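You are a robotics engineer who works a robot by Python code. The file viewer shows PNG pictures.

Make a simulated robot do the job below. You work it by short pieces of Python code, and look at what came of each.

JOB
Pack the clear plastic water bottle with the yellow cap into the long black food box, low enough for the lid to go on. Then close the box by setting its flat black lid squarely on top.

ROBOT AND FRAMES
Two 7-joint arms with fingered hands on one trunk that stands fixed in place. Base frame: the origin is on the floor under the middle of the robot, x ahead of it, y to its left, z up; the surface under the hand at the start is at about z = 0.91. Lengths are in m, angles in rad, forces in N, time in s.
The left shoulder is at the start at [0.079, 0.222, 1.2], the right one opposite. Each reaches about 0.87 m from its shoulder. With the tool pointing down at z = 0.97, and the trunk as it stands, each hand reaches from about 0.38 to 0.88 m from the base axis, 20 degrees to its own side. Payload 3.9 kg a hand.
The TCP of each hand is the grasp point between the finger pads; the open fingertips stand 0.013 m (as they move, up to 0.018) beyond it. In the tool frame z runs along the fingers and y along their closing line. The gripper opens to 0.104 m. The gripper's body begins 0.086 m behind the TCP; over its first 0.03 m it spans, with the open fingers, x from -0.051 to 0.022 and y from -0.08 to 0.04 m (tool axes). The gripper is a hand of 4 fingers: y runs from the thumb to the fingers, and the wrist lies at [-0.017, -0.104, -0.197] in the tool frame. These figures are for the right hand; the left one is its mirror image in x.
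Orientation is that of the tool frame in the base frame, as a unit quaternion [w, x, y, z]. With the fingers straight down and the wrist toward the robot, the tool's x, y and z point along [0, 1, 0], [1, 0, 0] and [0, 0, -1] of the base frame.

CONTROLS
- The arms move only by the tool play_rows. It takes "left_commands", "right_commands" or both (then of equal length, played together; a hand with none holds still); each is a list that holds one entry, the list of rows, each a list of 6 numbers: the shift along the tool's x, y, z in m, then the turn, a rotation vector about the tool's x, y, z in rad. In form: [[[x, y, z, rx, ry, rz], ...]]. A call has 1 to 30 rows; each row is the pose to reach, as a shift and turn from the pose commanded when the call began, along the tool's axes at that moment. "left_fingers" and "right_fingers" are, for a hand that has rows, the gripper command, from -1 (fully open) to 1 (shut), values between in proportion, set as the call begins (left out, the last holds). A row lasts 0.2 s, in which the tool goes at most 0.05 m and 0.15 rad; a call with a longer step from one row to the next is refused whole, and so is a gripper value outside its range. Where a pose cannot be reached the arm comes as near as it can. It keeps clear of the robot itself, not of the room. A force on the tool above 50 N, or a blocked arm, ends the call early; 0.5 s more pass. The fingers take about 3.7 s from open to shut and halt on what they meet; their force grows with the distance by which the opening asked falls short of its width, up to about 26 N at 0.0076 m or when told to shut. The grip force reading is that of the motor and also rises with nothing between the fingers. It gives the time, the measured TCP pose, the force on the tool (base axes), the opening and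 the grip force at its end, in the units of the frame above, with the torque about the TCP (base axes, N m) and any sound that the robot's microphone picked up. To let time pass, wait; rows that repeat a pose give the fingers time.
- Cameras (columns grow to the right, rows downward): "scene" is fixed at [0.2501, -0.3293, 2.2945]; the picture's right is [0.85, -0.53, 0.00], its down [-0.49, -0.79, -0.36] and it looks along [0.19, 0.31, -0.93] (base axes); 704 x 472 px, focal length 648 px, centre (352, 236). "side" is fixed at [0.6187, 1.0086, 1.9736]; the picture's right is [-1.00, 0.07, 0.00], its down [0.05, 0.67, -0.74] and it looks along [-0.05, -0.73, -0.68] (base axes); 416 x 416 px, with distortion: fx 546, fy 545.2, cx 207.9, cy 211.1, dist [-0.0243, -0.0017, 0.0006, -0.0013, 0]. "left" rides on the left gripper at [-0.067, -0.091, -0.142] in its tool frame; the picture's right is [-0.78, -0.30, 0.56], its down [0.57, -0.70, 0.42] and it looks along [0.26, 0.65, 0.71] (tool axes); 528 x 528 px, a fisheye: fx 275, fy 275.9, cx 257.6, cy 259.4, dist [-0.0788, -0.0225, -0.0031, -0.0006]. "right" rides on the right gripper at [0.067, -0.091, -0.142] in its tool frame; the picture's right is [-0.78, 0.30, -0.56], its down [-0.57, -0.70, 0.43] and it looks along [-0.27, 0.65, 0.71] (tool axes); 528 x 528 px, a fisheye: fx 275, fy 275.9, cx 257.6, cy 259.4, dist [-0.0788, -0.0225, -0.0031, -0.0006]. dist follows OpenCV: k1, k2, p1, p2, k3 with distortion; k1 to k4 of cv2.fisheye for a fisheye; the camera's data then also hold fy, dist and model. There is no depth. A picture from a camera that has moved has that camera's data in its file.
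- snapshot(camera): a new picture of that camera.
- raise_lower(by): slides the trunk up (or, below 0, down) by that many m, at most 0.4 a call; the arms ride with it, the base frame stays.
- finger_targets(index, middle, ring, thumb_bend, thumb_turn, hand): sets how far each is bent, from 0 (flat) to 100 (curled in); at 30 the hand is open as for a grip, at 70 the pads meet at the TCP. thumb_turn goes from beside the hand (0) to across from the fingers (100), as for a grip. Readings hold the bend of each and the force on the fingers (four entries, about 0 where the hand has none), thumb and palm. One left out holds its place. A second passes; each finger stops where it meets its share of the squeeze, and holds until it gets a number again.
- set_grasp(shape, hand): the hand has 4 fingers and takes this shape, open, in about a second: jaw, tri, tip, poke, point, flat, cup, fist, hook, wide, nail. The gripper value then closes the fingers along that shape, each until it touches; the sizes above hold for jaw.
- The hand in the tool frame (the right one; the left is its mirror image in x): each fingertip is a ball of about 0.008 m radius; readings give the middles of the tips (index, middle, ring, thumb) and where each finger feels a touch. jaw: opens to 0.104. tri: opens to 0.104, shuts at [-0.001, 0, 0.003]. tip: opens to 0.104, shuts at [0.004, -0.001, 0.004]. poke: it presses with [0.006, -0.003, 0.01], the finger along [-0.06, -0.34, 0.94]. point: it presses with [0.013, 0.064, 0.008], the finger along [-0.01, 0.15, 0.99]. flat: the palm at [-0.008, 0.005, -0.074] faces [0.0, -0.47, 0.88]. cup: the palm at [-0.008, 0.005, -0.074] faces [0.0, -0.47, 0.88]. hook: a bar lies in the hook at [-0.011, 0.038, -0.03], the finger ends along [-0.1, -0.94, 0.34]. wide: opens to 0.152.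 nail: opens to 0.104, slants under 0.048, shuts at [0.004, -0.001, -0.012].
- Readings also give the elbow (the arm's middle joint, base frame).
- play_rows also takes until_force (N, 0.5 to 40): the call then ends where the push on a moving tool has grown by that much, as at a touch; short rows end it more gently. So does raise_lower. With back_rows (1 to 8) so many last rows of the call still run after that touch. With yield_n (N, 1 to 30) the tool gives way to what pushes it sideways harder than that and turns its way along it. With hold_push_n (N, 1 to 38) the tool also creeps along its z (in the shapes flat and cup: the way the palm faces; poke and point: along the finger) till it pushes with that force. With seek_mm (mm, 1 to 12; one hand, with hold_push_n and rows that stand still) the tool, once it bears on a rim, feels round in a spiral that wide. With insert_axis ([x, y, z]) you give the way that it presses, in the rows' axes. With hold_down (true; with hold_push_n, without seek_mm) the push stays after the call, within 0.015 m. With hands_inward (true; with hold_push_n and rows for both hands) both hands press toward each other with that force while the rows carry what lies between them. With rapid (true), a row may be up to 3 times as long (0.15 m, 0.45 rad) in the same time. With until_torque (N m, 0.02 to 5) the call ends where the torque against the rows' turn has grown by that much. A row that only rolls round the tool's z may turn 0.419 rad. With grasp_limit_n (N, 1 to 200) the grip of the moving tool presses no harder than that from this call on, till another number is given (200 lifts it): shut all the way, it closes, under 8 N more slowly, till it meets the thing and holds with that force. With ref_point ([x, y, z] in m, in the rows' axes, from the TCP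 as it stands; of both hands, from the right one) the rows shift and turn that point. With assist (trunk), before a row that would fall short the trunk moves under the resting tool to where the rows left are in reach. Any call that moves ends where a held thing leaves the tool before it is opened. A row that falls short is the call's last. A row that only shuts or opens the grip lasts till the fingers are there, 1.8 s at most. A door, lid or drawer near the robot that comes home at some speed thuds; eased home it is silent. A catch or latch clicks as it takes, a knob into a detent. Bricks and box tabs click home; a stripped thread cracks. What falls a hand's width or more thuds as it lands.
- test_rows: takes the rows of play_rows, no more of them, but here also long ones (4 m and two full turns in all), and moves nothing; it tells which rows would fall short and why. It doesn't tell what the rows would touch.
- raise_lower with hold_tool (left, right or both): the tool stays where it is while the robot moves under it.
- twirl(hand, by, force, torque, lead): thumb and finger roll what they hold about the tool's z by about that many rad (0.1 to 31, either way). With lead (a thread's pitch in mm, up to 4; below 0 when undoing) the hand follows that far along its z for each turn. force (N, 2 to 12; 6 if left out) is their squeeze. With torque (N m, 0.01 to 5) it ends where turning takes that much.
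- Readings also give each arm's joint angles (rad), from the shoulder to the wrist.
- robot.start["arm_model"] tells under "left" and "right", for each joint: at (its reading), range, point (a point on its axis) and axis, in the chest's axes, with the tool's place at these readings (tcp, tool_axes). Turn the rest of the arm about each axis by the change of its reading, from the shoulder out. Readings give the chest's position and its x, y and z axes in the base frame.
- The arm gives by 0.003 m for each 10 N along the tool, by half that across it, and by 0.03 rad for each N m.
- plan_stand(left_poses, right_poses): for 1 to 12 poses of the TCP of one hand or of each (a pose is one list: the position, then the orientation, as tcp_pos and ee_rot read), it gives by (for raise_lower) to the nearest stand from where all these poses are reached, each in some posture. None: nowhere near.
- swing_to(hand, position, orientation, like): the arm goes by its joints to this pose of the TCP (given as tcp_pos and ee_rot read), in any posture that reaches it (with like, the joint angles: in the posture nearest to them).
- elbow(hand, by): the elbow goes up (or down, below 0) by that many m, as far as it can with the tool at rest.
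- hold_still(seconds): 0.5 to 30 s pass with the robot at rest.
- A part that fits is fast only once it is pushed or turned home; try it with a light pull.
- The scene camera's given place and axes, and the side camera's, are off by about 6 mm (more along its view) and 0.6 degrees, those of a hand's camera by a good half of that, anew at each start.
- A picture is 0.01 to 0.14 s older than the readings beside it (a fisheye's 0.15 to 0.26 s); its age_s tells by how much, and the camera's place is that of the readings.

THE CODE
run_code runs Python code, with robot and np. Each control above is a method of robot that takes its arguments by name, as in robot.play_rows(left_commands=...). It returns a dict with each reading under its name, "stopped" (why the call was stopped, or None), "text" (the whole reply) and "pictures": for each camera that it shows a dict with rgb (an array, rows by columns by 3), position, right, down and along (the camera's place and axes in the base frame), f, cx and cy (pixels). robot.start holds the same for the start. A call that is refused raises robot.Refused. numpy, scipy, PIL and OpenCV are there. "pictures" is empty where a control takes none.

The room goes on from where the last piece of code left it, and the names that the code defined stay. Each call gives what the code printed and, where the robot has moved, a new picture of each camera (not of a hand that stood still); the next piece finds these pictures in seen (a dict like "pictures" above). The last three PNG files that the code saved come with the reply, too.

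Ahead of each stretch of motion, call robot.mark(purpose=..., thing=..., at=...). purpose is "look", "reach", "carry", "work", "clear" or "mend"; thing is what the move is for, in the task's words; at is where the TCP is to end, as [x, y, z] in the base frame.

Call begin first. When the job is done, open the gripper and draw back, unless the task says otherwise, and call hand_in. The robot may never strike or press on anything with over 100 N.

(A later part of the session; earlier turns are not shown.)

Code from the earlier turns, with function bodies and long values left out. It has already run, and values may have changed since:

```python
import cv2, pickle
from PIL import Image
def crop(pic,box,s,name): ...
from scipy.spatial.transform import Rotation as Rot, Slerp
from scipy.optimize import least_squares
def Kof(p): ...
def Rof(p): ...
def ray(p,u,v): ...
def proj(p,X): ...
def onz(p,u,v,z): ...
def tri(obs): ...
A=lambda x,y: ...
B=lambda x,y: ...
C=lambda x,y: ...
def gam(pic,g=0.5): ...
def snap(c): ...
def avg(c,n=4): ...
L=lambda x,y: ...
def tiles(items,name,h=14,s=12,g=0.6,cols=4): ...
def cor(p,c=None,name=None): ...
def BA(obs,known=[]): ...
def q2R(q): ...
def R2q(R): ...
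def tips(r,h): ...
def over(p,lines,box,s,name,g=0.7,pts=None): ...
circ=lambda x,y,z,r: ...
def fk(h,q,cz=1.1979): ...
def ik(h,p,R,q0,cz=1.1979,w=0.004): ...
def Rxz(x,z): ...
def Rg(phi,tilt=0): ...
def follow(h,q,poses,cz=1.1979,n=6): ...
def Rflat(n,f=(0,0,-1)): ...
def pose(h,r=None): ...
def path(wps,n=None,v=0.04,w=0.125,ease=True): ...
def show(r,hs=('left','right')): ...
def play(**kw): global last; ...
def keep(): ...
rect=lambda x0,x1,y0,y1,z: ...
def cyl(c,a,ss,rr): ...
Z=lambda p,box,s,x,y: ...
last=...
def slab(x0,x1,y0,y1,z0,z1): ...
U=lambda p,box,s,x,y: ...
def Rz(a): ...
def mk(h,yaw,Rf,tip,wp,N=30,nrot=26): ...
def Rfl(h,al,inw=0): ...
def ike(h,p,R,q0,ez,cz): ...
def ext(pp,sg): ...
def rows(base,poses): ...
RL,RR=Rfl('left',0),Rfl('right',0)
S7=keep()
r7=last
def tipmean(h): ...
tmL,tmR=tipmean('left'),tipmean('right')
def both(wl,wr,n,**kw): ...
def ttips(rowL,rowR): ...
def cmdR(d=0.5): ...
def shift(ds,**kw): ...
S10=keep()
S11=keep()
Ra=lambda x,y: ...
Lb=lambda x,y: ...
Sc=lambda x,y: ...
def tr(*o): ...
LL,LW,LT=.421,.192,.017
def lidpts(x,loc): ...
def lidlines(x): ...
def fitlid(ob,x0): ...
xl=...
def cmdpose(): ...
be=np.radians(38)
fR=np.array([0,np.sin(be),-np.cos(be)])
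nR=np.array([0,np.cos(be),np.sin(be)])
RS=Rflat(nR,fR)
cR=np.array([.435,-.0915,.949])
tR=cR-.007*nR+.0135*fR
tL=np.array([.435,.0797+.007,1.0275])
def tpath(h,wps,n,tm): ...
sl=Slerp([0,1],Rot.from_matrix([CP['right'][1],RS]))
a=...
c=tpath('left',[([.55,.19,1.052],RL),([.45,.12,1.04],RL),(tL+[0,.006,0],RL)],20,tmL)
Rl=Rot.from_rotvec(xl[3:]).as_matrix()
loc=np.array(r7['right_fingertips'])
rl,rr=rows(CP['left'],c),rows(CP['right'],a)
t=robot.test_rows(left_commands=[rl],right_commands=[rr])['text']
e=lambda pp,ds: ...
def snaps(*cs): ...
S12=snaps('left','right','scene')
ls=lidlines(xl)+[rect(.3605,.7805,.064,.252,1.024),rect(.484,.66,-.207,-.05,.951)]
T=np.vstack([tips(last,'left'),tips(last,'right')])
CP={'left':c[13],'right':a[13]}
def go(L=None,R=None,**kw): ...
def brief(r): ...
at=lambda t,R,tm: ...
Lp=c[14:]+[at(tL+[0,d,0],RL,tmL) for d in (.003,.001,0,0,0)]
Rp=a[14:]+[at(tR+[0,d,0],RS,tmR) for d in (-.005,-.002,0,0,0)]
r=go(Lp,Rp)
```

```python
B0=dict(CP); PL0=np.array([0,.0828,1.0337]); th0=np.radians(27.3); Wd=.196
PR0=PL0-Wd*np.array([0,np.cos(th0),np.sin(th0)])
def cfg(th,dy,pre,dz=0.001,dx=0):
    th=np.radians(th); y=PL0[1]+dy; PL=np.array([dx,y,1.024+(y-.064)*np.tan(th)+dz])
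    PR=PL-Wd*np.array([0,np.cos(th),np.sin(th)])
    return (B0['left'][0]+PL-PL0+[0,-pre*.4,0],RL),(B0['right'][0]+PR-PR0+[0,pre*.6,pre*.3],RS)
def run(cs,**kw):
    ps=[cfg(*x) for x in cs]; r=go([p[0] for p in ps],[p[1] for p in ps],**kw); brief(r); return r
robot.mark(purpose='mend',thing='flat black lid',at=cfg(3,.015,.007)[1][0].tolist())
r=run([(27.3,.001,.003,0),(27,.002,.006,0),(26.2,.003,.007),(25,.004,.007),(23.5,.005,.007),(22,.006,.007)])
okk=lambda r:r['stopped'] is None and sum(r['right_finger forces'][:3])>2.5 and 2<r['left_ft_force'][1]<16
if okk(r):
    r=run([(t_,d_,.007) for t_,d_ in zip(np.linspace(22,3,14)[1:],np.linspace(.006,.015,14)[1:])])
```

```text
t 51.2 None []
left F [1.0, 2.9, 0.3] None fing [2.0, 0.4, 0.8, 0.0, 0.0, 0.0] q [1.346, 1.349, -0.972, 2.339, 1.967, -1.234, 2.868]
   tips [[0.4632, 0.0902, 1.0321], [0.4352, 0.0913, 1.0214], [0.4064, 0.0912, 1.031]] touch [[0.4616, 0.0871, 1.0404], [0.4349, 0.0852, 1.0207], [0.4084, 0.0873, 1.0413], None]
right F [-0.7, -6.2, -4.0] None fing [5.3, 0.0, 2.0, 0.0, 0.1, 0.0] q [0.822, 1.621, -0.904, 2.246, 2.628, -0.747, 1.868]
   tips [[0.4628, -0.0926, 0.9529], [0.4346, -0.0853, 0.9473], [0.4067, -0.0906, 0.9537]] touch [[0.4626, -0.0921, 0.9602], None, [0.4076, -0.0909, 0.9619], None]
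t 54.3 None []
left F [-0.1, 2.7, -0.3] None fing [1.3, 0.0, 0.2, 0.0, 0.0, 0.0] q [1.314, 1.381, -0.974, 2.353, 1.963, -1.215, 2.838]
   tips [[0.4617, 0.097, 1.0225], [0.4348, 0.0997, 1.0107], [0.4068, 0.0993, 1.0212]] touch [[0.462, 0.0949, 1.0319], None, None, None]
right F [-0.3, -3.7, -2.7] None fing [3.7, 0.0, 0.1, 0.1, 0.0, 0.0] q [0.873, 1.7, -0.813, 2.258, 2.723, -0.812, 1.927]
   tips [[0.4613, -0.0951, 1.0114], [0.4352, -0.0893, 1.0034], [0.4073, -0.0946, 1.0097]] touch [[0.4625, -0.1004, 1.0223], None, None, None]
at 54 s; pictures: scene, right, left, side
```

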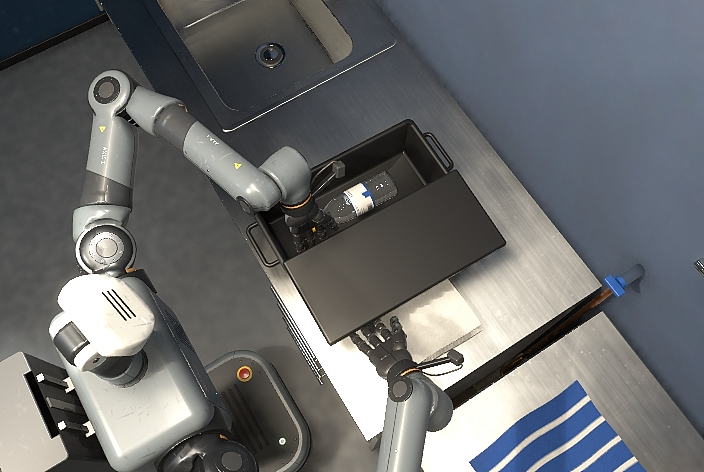

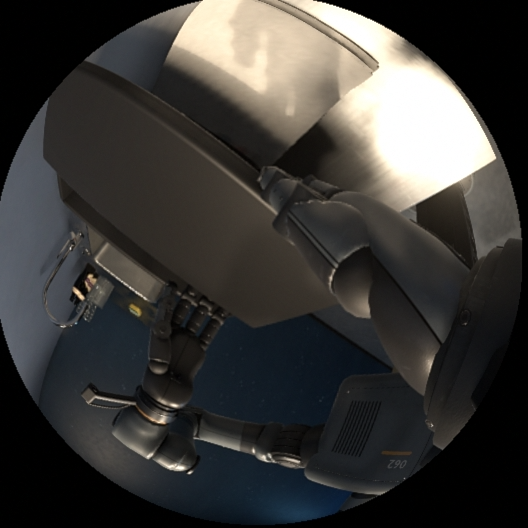

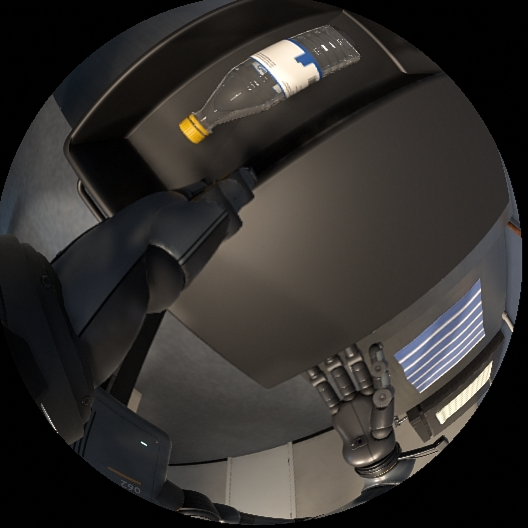

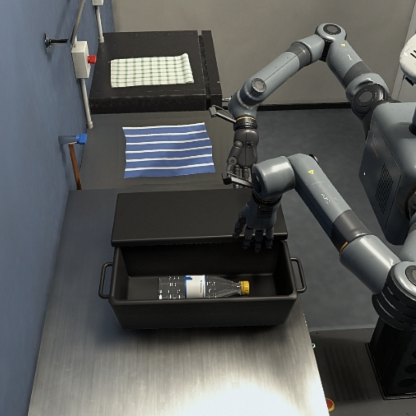

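```python
S13=keep(); r13=last
def fit_edges(p,lines_fn,x0,sel,it=3,rng=3.0,prior=None):
    g=cv2.GaussianBlur(np.sqrt(p['rgb'].astype(np.float32).mean(2)),(0,0),0.6)
    from scipy.ndimage import map_coordinates
    x=np.array(x0,float); pc=cor(p)
    for _ in range(it):
        E=[]
        for (li,ei,t0,t1) in sel:
            for t in np.linspace(t0,t1,14):
                l=np.array(lines_fn(x)[li]); A_,B_=l[ei],l[ei+1]
                u=proj(pc,[A_+(B_-A_)*t,A_+(B_-A_)*(t+.01)]); d=u[1]-u[0]; n=np.array([-d[1],d[0]])/np.linalg.norm(d)
                ss=np.arange(-rng,rng,.1); q=u[0]+np.outer(ss,n); v=map_coordinates(g,[q[:,1],q[:,0]],order=3)
                k=np.argmax(np.abs(np.gradient(v))); E.append((li,ei,t,q[k],n))
        def f(y):
            Ls=[np.array(l) for l in lines_fn(y)]
            X_=np.array([Ls[li][ei]*(1-t)+Ls[li][ei+1]*t for li,ei,t,_,_ in E])
            return ((proj(pc,X_)-np.array([e[3] for e in E]))*np.array([e[4] for e in E])).sum(1)
        x=least_squares(f,x,loss='soft_l1',f_scale=.4).x
    return x
def boxl(x): 
    return [np.array([x[0],x[1],1.021])+np.array(rect(-.209,.209,-.094,.094,0))@Rz(x[2]).T]
selB=[(0,1,.8,.93),(0,2,.04,.3),(0,2,.9,.97),(0,3,.06,.2),(0,3,.35,.65)]
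for nm,S,y in (('S7',S7,.132),('S11',S11,.158),('S13',S13,.161)): print(nm,fit_edges(S['scene'],boxl,[.5705,y,0],selB))
xl2=np.r_[.569,-.003,1.03,np.radians([3,0,-.8])]
ls=lidlines(xl2)+boxl([.5705,.161,0])
T=np.vstack([tips(last,'left'),tips(last,'right')])
over(S13['scene'],ls,(235,105,515,385),4.5,'a.png',g=.6,pts=T)
over(S13['left'],ls,(40,0,528,420),2.7,'b.png',g=.45,pts=T)
over(S13['side'],ls,(90,180,320,340),5.5,'c.png',g=.45)
```

```text
S7 [0.5781 0.1284 0.0258]
S11 [0.5782 0.1576 0.0143]
S13 [0.5788 0.1567 0.0435]
at 54 s; pictures: a.png, b.png, c.png
```

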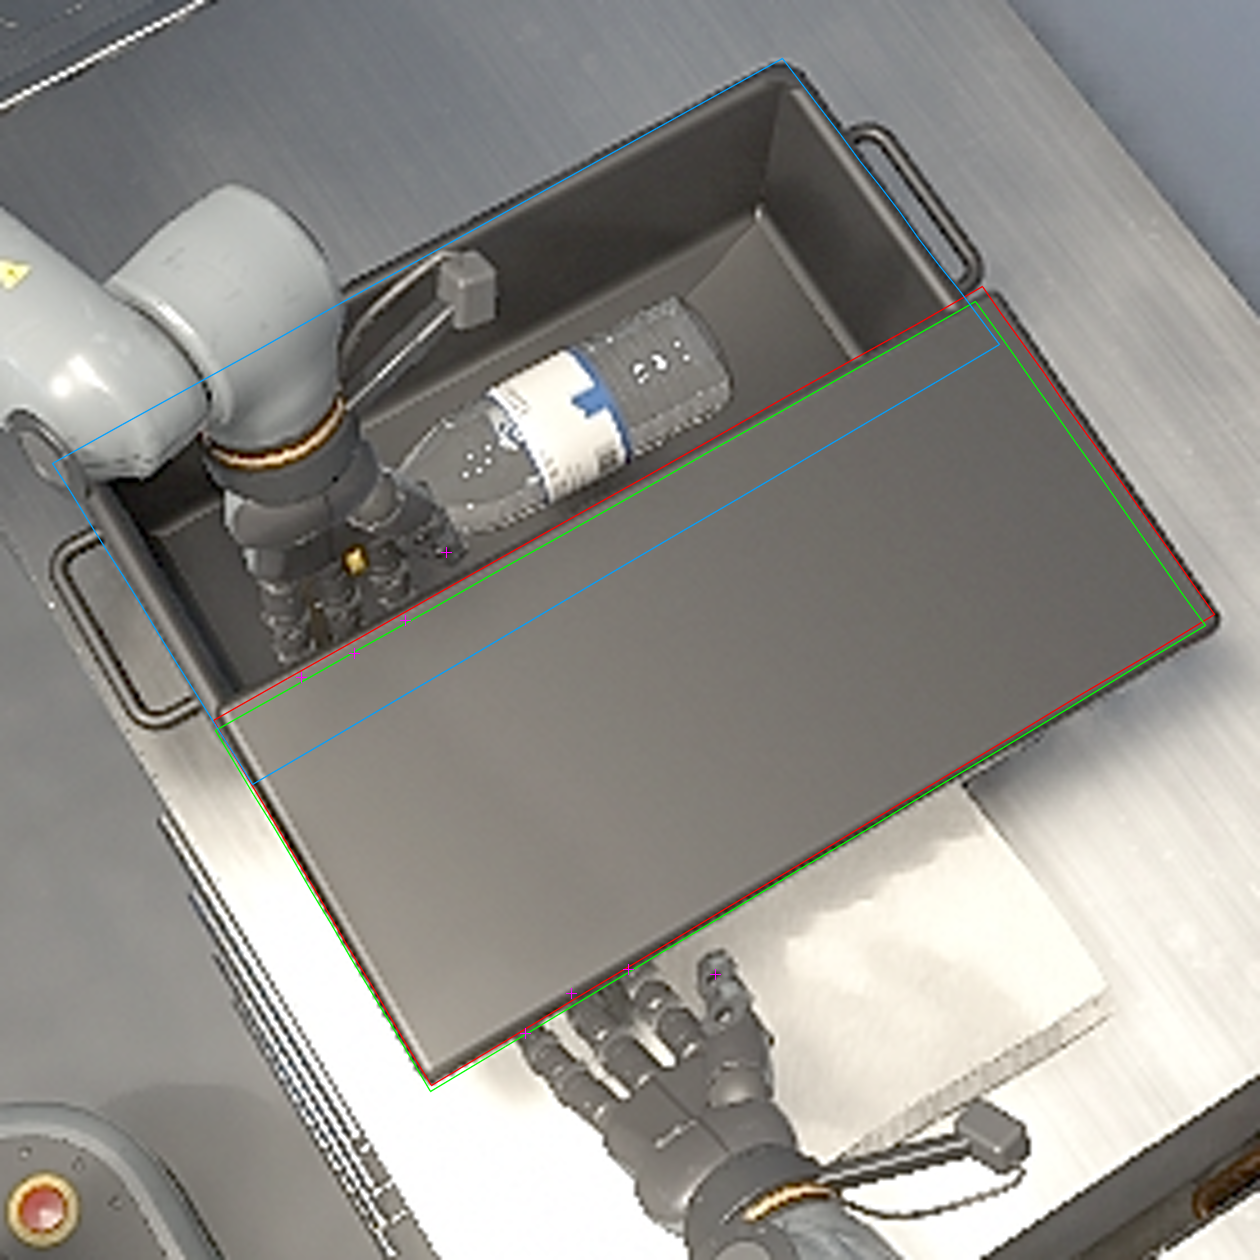

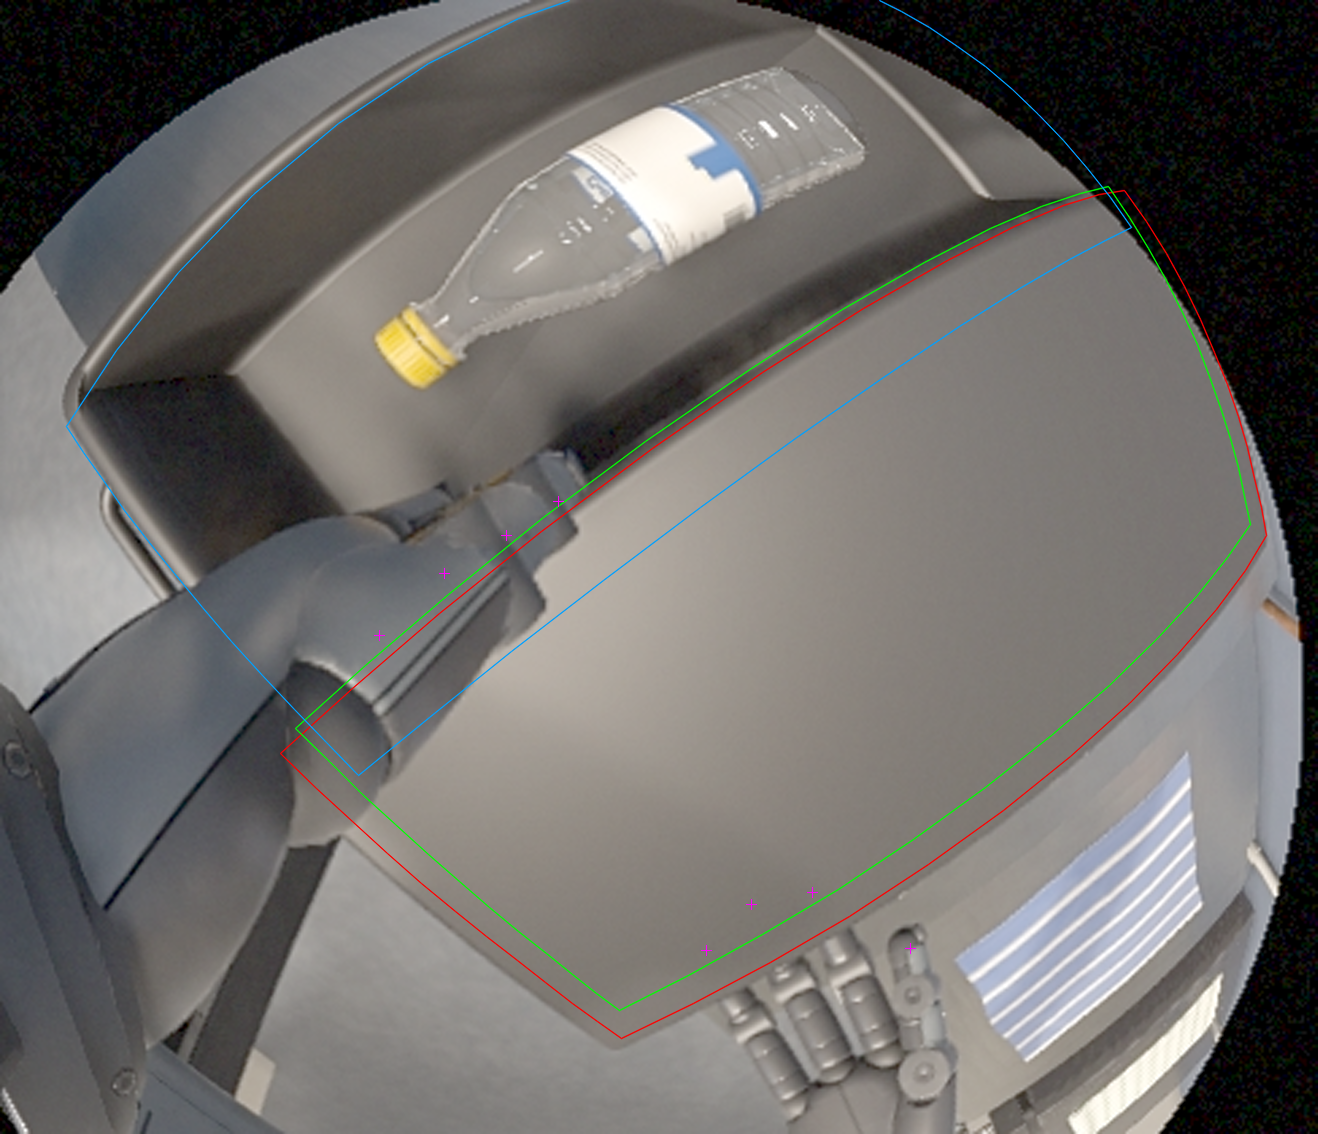

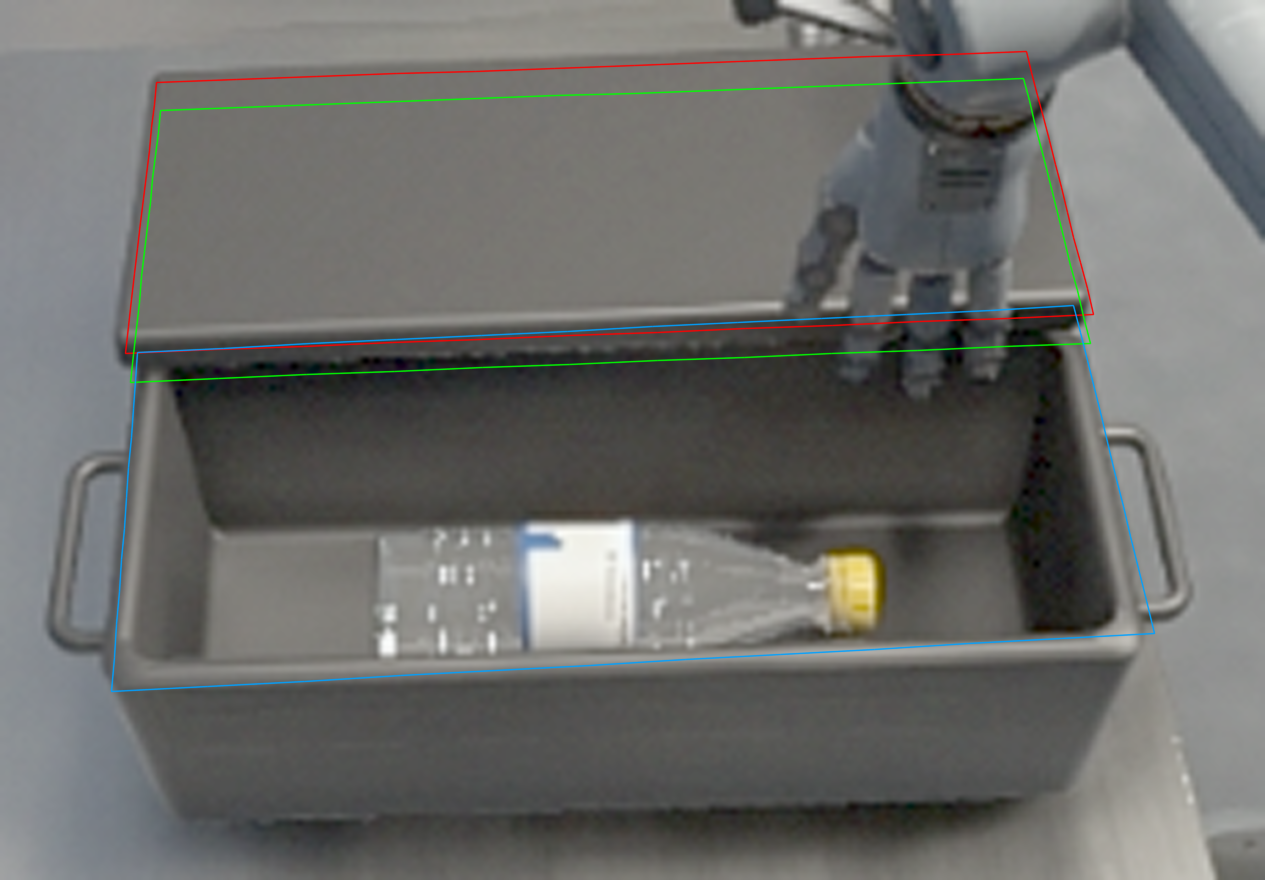

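```python
it=[]
for nm,p in (('R11',S11['right']),('L11',S11['left']),('R12',S12['right']),('L12',S12['left']),('R13',S13['right']),('S',S13['scene'])):
    for X_ in ([.484,-.206,.94],[.659,-.206,.94]):
        u,v=proj(cor(p),X_)[0]
        if -10<u<704 and -10<v<528: it.append((nm,p,u,v))
tiles(it,'a.png',g=1.3)
D13=avg('side',6); D13['name']='side'
crop(gam(D13,.35),(100,225,300,265),7,'b.png')
crop(gam(S10['side'],.45),(105,180,280,220),8,'c.png')
```

```text
side 0.7988897620808678
at 54 s; pictures: a.png, b.png, c.png
```

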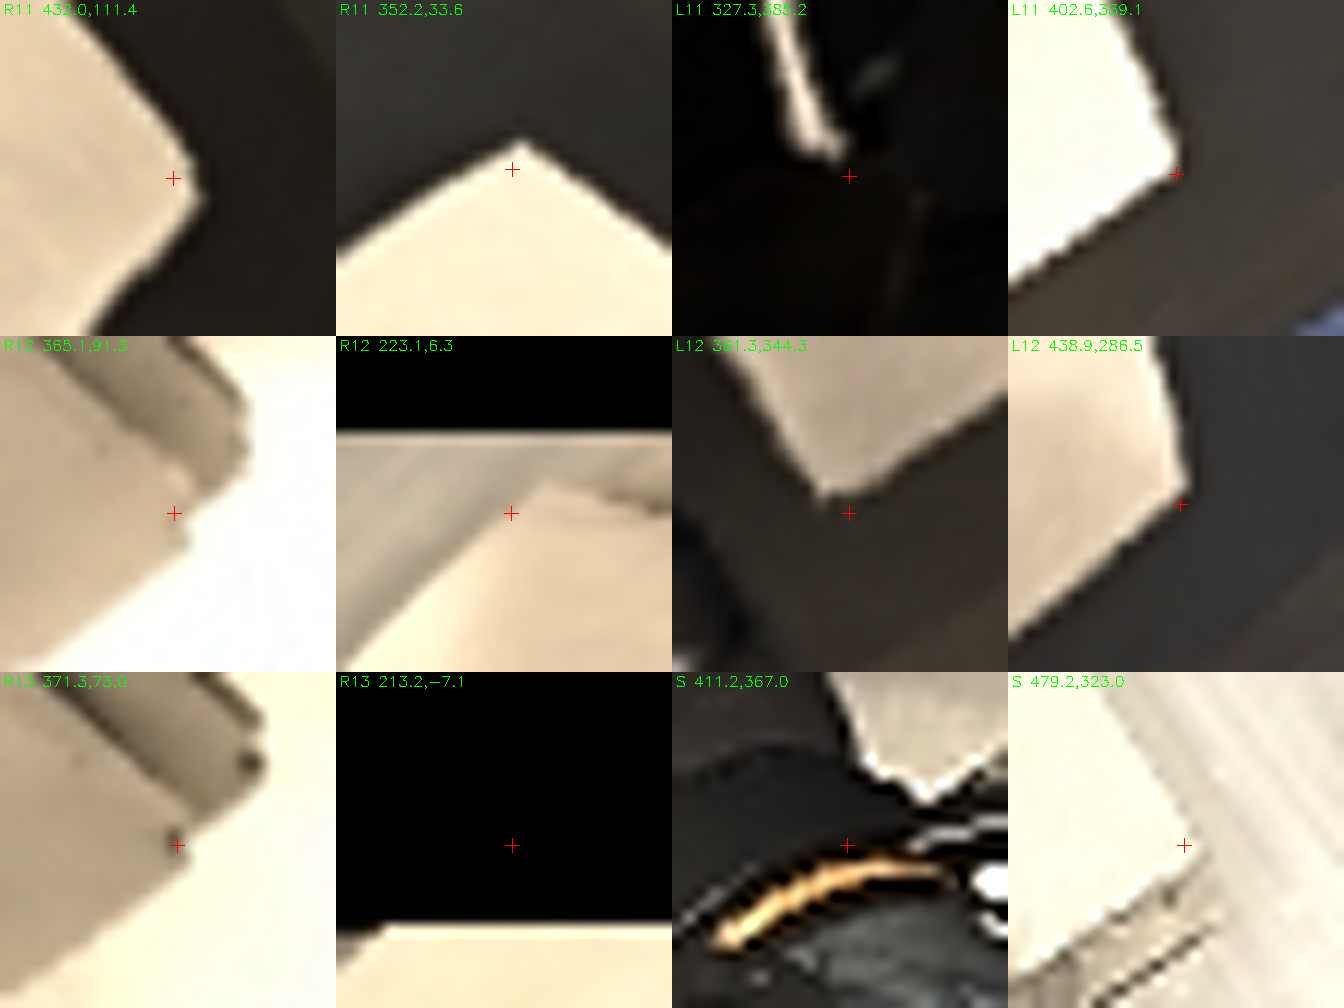

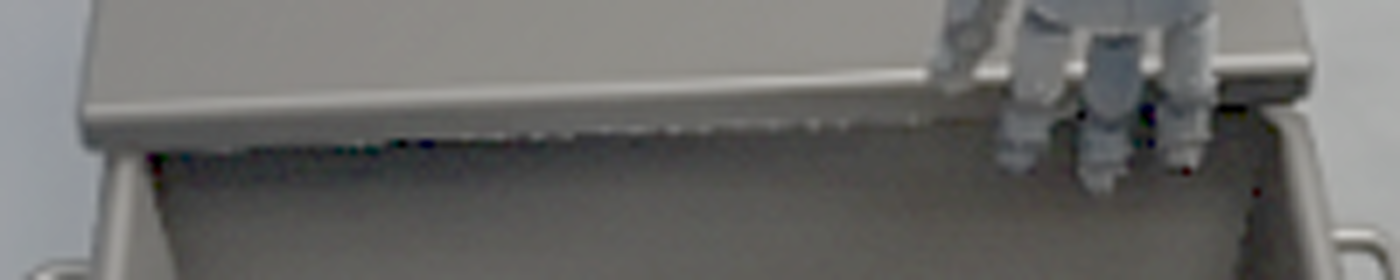

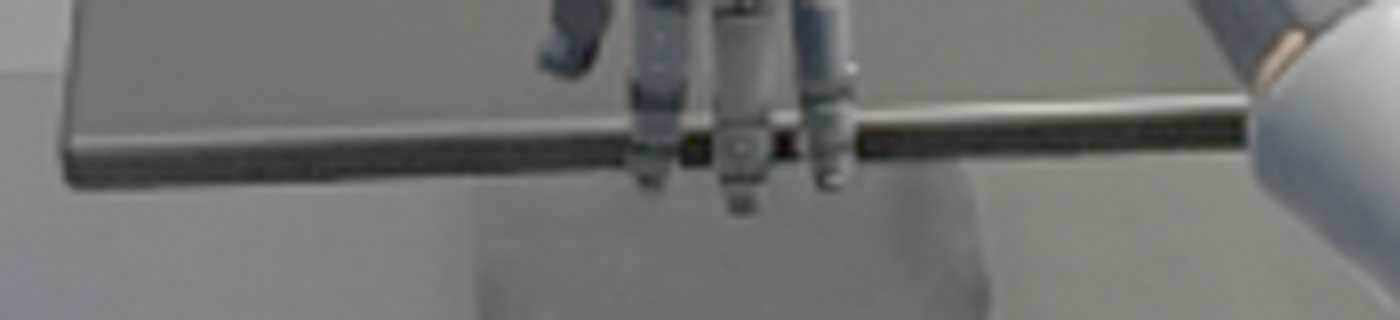

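```python
def cornertiles(S,x,name,locs=None):
    it=[]
    for cn in ('scene','side','left','right'):
        if cn not in S: continue
        for loc in [(-1,-1,1),(1,-1,1),(1,1,1),(-1,1,1)]:
            u,v=proj(cor(S[cn]),lidpts(x,[loc]))[0]
            it.append((f'{cn[:2]}{loc[:2]}',S[cn],u,v))
    tiles(it,name,g=.5)
xl2=np.r_[.571,-.006,1.036,np.radians([4.5,0,-.8])]
cornertiles(S13,xl2,'a.png')
```

```text
at 54 s; pictures: a.png
```

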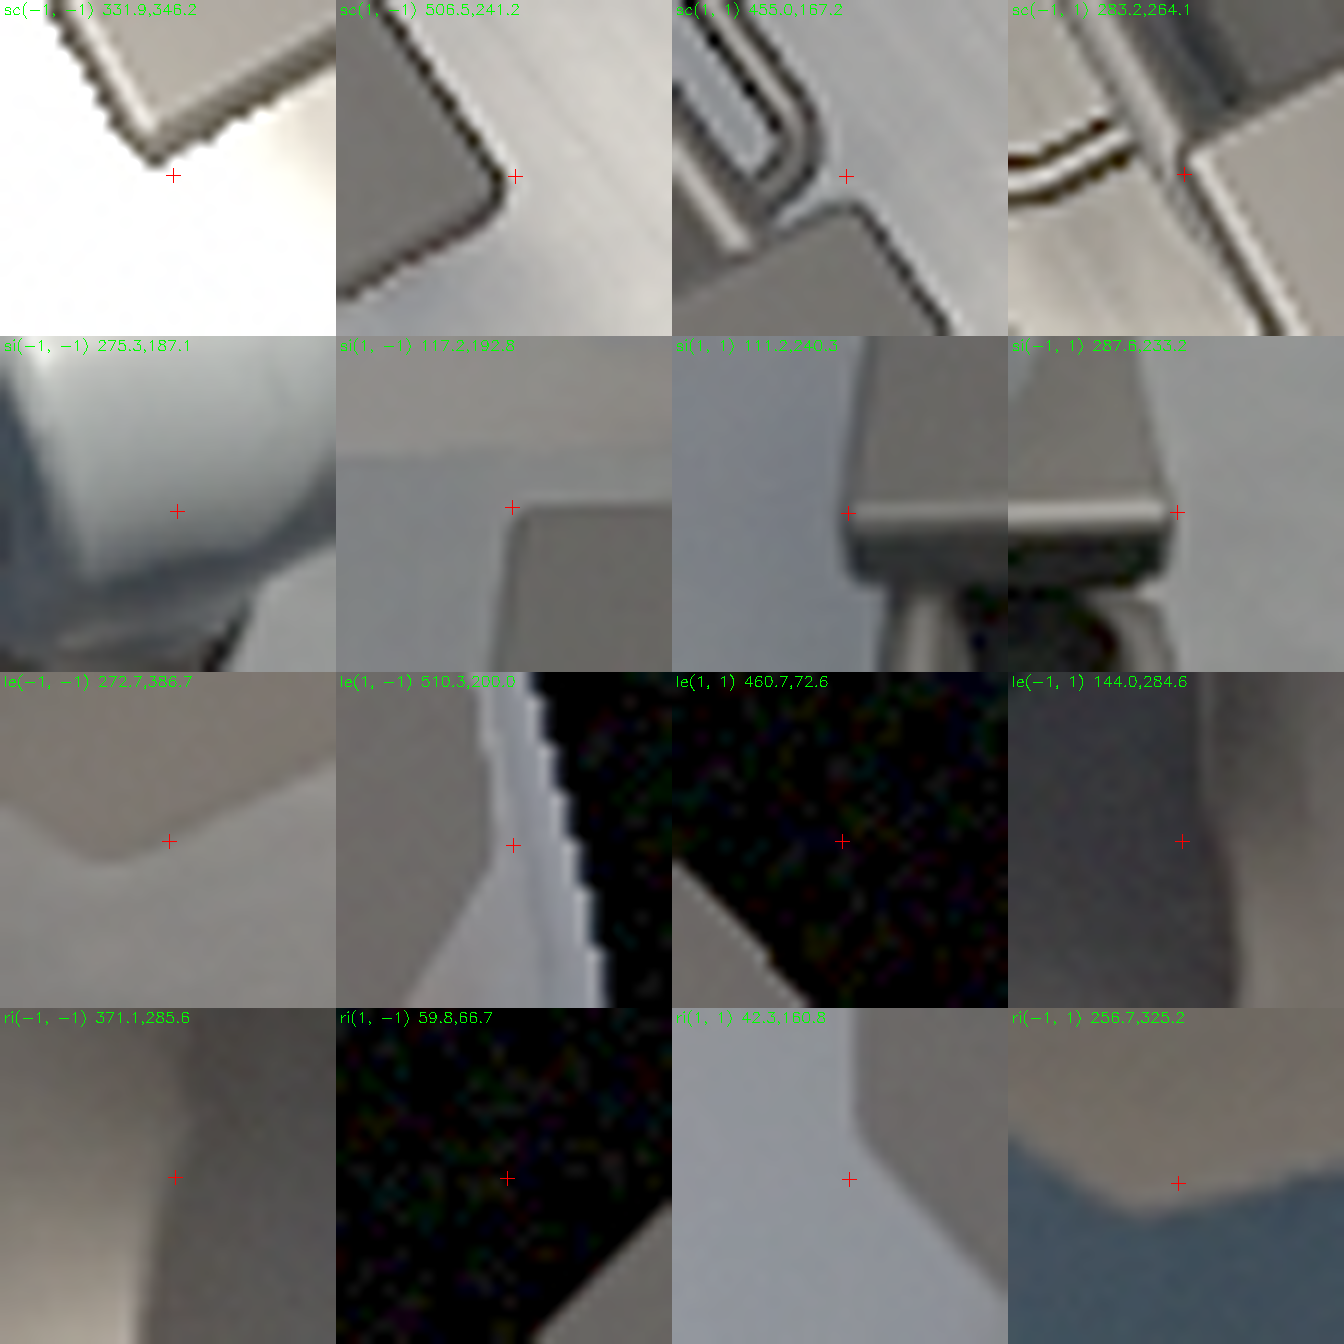

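```python
s_,d_,l_,r_=[S13[k] for k in('scene','side','left','right')]
LL,LW,LT=.423,.193,.018
xl2=fitlid([((-1,-1,1),[(s_,330.3,344.3),(l_,267.3,388.8)]),((1,-1,1),[(s_,506.2,242),(d_,117.4,192.6),(l_,508.8,201.8)]),((1,1,1),[(s_,455.8,169),(d_,110.7,240.9),(r_,42.8,156.6)]),((-1,1,1),[(s_,282.2,262.2),(d_,287.2,233.3),(r_,253.7,328.6)])],xl2)
print(lidlines(xl2))
from scipy.ndimage import map_coordinates
def samp(p,X):
    g=cv2.GaussianBlur(np.sqrt(p['rgb'].astype(np.float32).mean(2)),(0,0),0.7); u=proj(cor(p),X)
    return map_coordinates(g,[u[:,1],u[:,0]],order=1)
def topview(p,z,x0,x1,y0,y1,res=0.0004,g=.55):
    xs=np.arange(x0,x1,res); ys=np.arange(y1,y0,-res); XX,YY=np.meshgrid(xs,ys)
    u=proj(cor(p),np.stack([XX.ravel(),YY.ravel(),np.full(XX.size,z)],1)).astype(np.float32)
    im=cv2.remap(gam(p,g)['rgb'],u[:,0].reshape(XX.shape),u[:,1].reshape(XX.shape),cv2.INTER_CUBIC)
    return im,(lambda x,y:(int(round((x-x0)/res)),int(round((y1-y)/res))))
def tv(p,z,lines,name,box=(.30,.84,-.02,.29)):
    im,f=topview(p,z,*box); im=im.copy()
    for i,l in enumerate(lines): cv2.polylines(im,[np.array([f(a_[0],a_[1]) for a_ in l],np.int32)],False,[(255,0,0),(0,255,0),(0,160,255)][i%3],1)
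    Image.fromarray(im).save(name)
xb=[.5725,.1635,np.radians(-1.3)]
tv(S7['scene'],1.021,boxl([.5715,.132,0]),'a.png'); tv(S13['scene'],1.021,boxl(xb),'b.png'); tv(S13['side'],1.021,boxl(xb),'c.png')
```

```text
[ 0.5703 -0.0051  1.0358] [ 4.2835  1.1277 -1.8522] 1.4117767166316924
[array([[ 0.3559, -0.0952,  1.042 ],
       [ 0.7786, -0.1086,  1.0331],
       [ 0.785 ,  0.0838,  1.0475],
       [ 0.3623,  0.0971,  1.0563],
       [ 0.3559, -0.0952,  1.042 ]]), array([[ 0.3556, -0.0939,  1.024 ],
       [ 0.7783, -0.1072,  1.0152],
       [ 0.7847,  0.0851,  1.0296],
       [ 0.362 ,  0.0985,  1.0384],
       [ 0.3556, -0.0939,  1.024 ]])]
at 54 s; pictures: a.png, b.png, c.png
```

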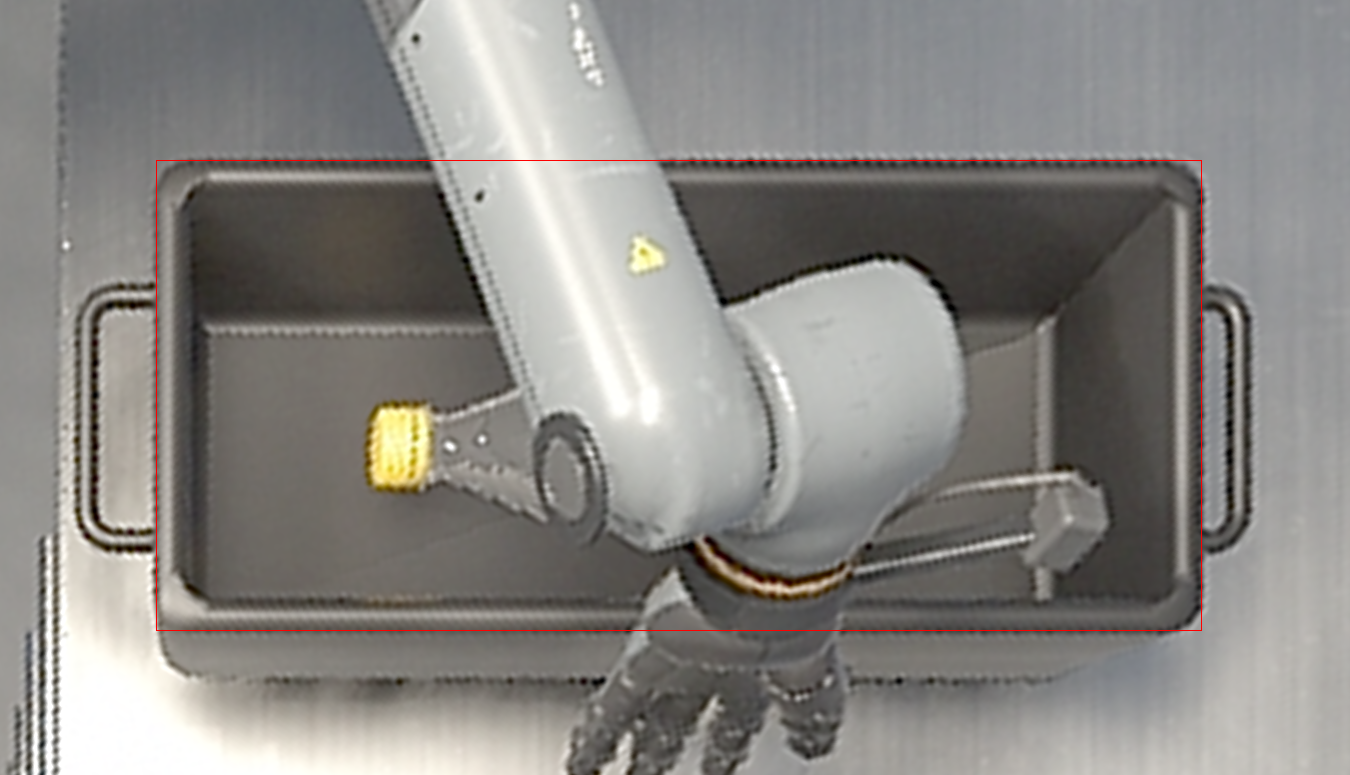

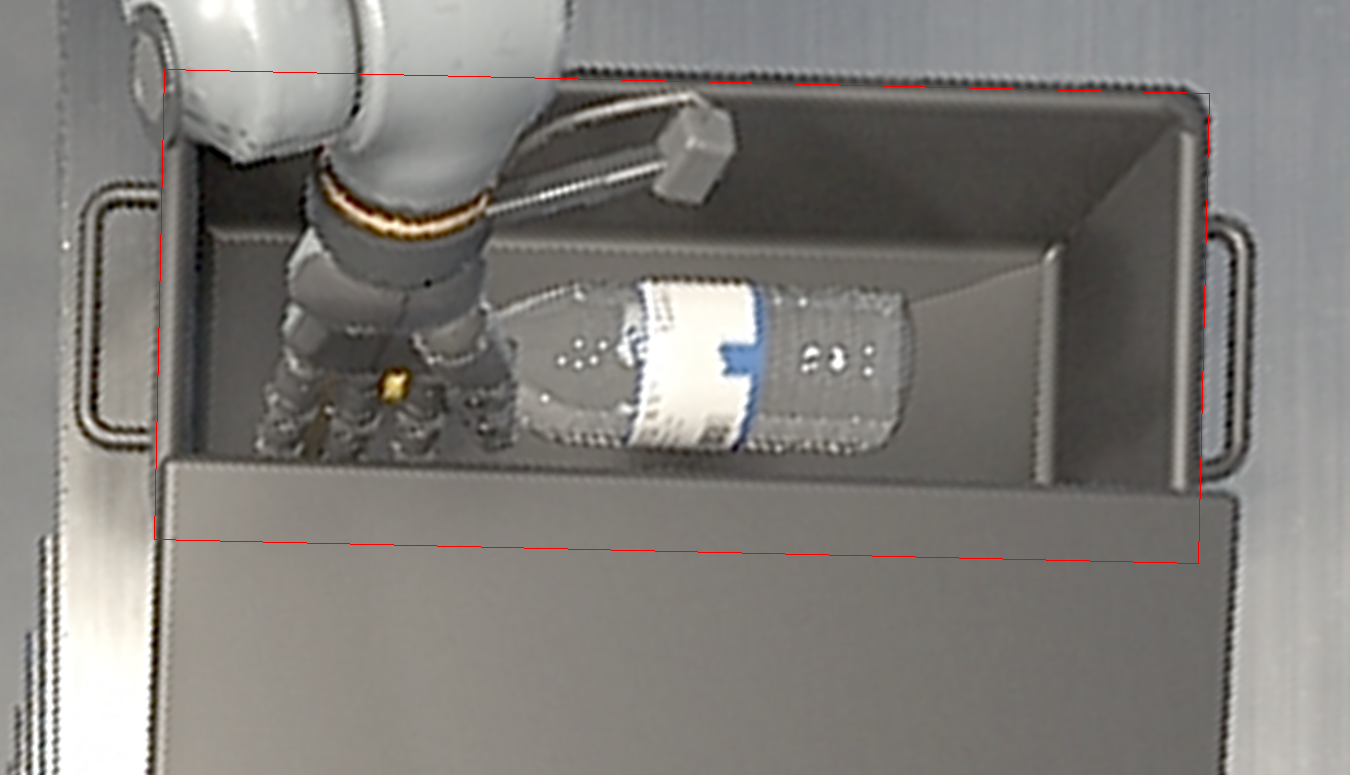

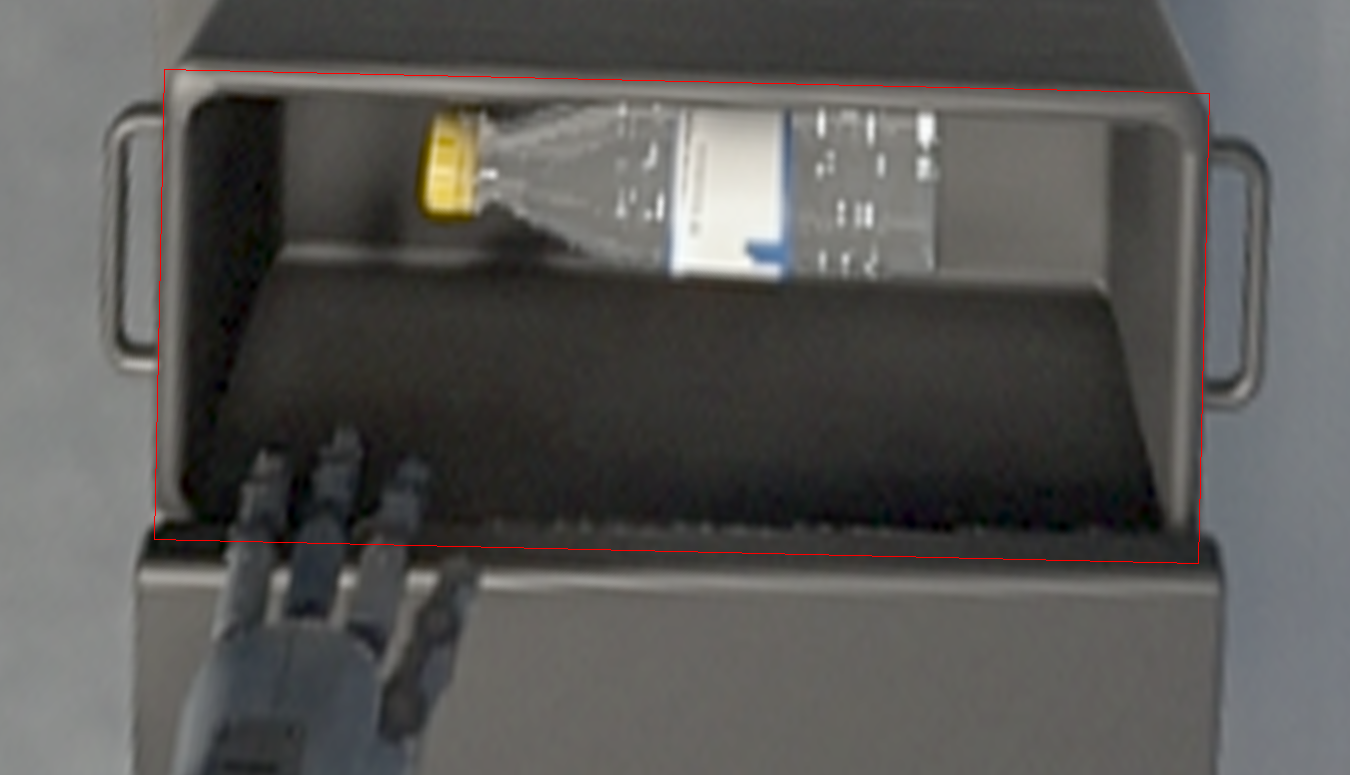

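```python
def tnow(h): 
    p,R=CP[h]; return p+R@(tmL if h=='left' else tmR)
t0=tnow('left'); print(t0,tnow('right'))
robot.mark(purpose='mend',thing='flat black lid',at=at([.575,.079,1.06],RL,tmL)[0].tolist())
r=go([at(t0+[0,.002*i,-.001*i],RL,tmL) for i in range(1,7)]); brief(r)
if sum(r['left_finger forces'][:3])<.5 and sum(r['right_finger forces'][:3])>1.2:
    r=go(tpath('left',[([.46,.118,1.025],RL),([.54,.112,1.072],RL),([.57,.085,1.078],RL),([.575,.079,1.073],RL)],12,tmL)); brief(r)
S14=snaps('scene','side','left','right'); cornertiles(S14,xl2,'a.png')
```

```text
[0.435  0.0989 1.0206] [ 0.435  -0.0911  1.0089]
t 56.0 None []
left F [1.3, -0.2, -0.6] None fing [0.1, 0.0, 0.1, 0.0, 0.0, 0.1] q [1.29, 1.415, -0.97, 2.356, 1.972, -1.206, 2.8]
   tips [[0.4633, 0.1099, 1.0198], [0.4352, 0.1113, 1.0072], [0.408, 0.1097, 1.0176]] touch []
right F [-0.1, -1.3, -1.9] None fing [2.5, 0.0, 0.0, 0.1, 0.0, 0.0] q [0.873, 1.696, -0.812, 2.258, 2.726, -0.81, 1.925]
   tips [[0.4613, -0.0898, 1.0151], [0.4348, -0.087, 1.0025], [0.4069, -0.0923, 1.0088]] touch [[0.4616, -0.0921, 1.025], None, None, None]
t 59.0 None []
left F [-0.7, -0.2, 0.8] None fing [0.0, 0.1, 0.0, 0.1, 0.0, 0.0] q [1.482, 1.011, -1.023, 1.714, 1.955, -1.433, 2.628]
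   tips [[0.6044, 0.08, 1.0765], [0.5763, 0.0814, 1.0639], [0.5491, 0.0798, 1.0743]] touch []
right F [-0.1, -1.8, -2.1] None fing [2.4, 0.1, 0.0, 0.1, 0.1, 0.0] q [0.873, 1.696, -0.812, 2.258, 2.728, -0.81, 1.922]
   tips [[0.4636, -0.0937, 1.0123], [0.4358, -0.087, 1.0037], [0.4079, -0.0924, 1.0099]] touch [[0.4632, -0.0908, 1.0179], None, None, None]
at 59 s; pictures: scene, right, left, side, a.png
```

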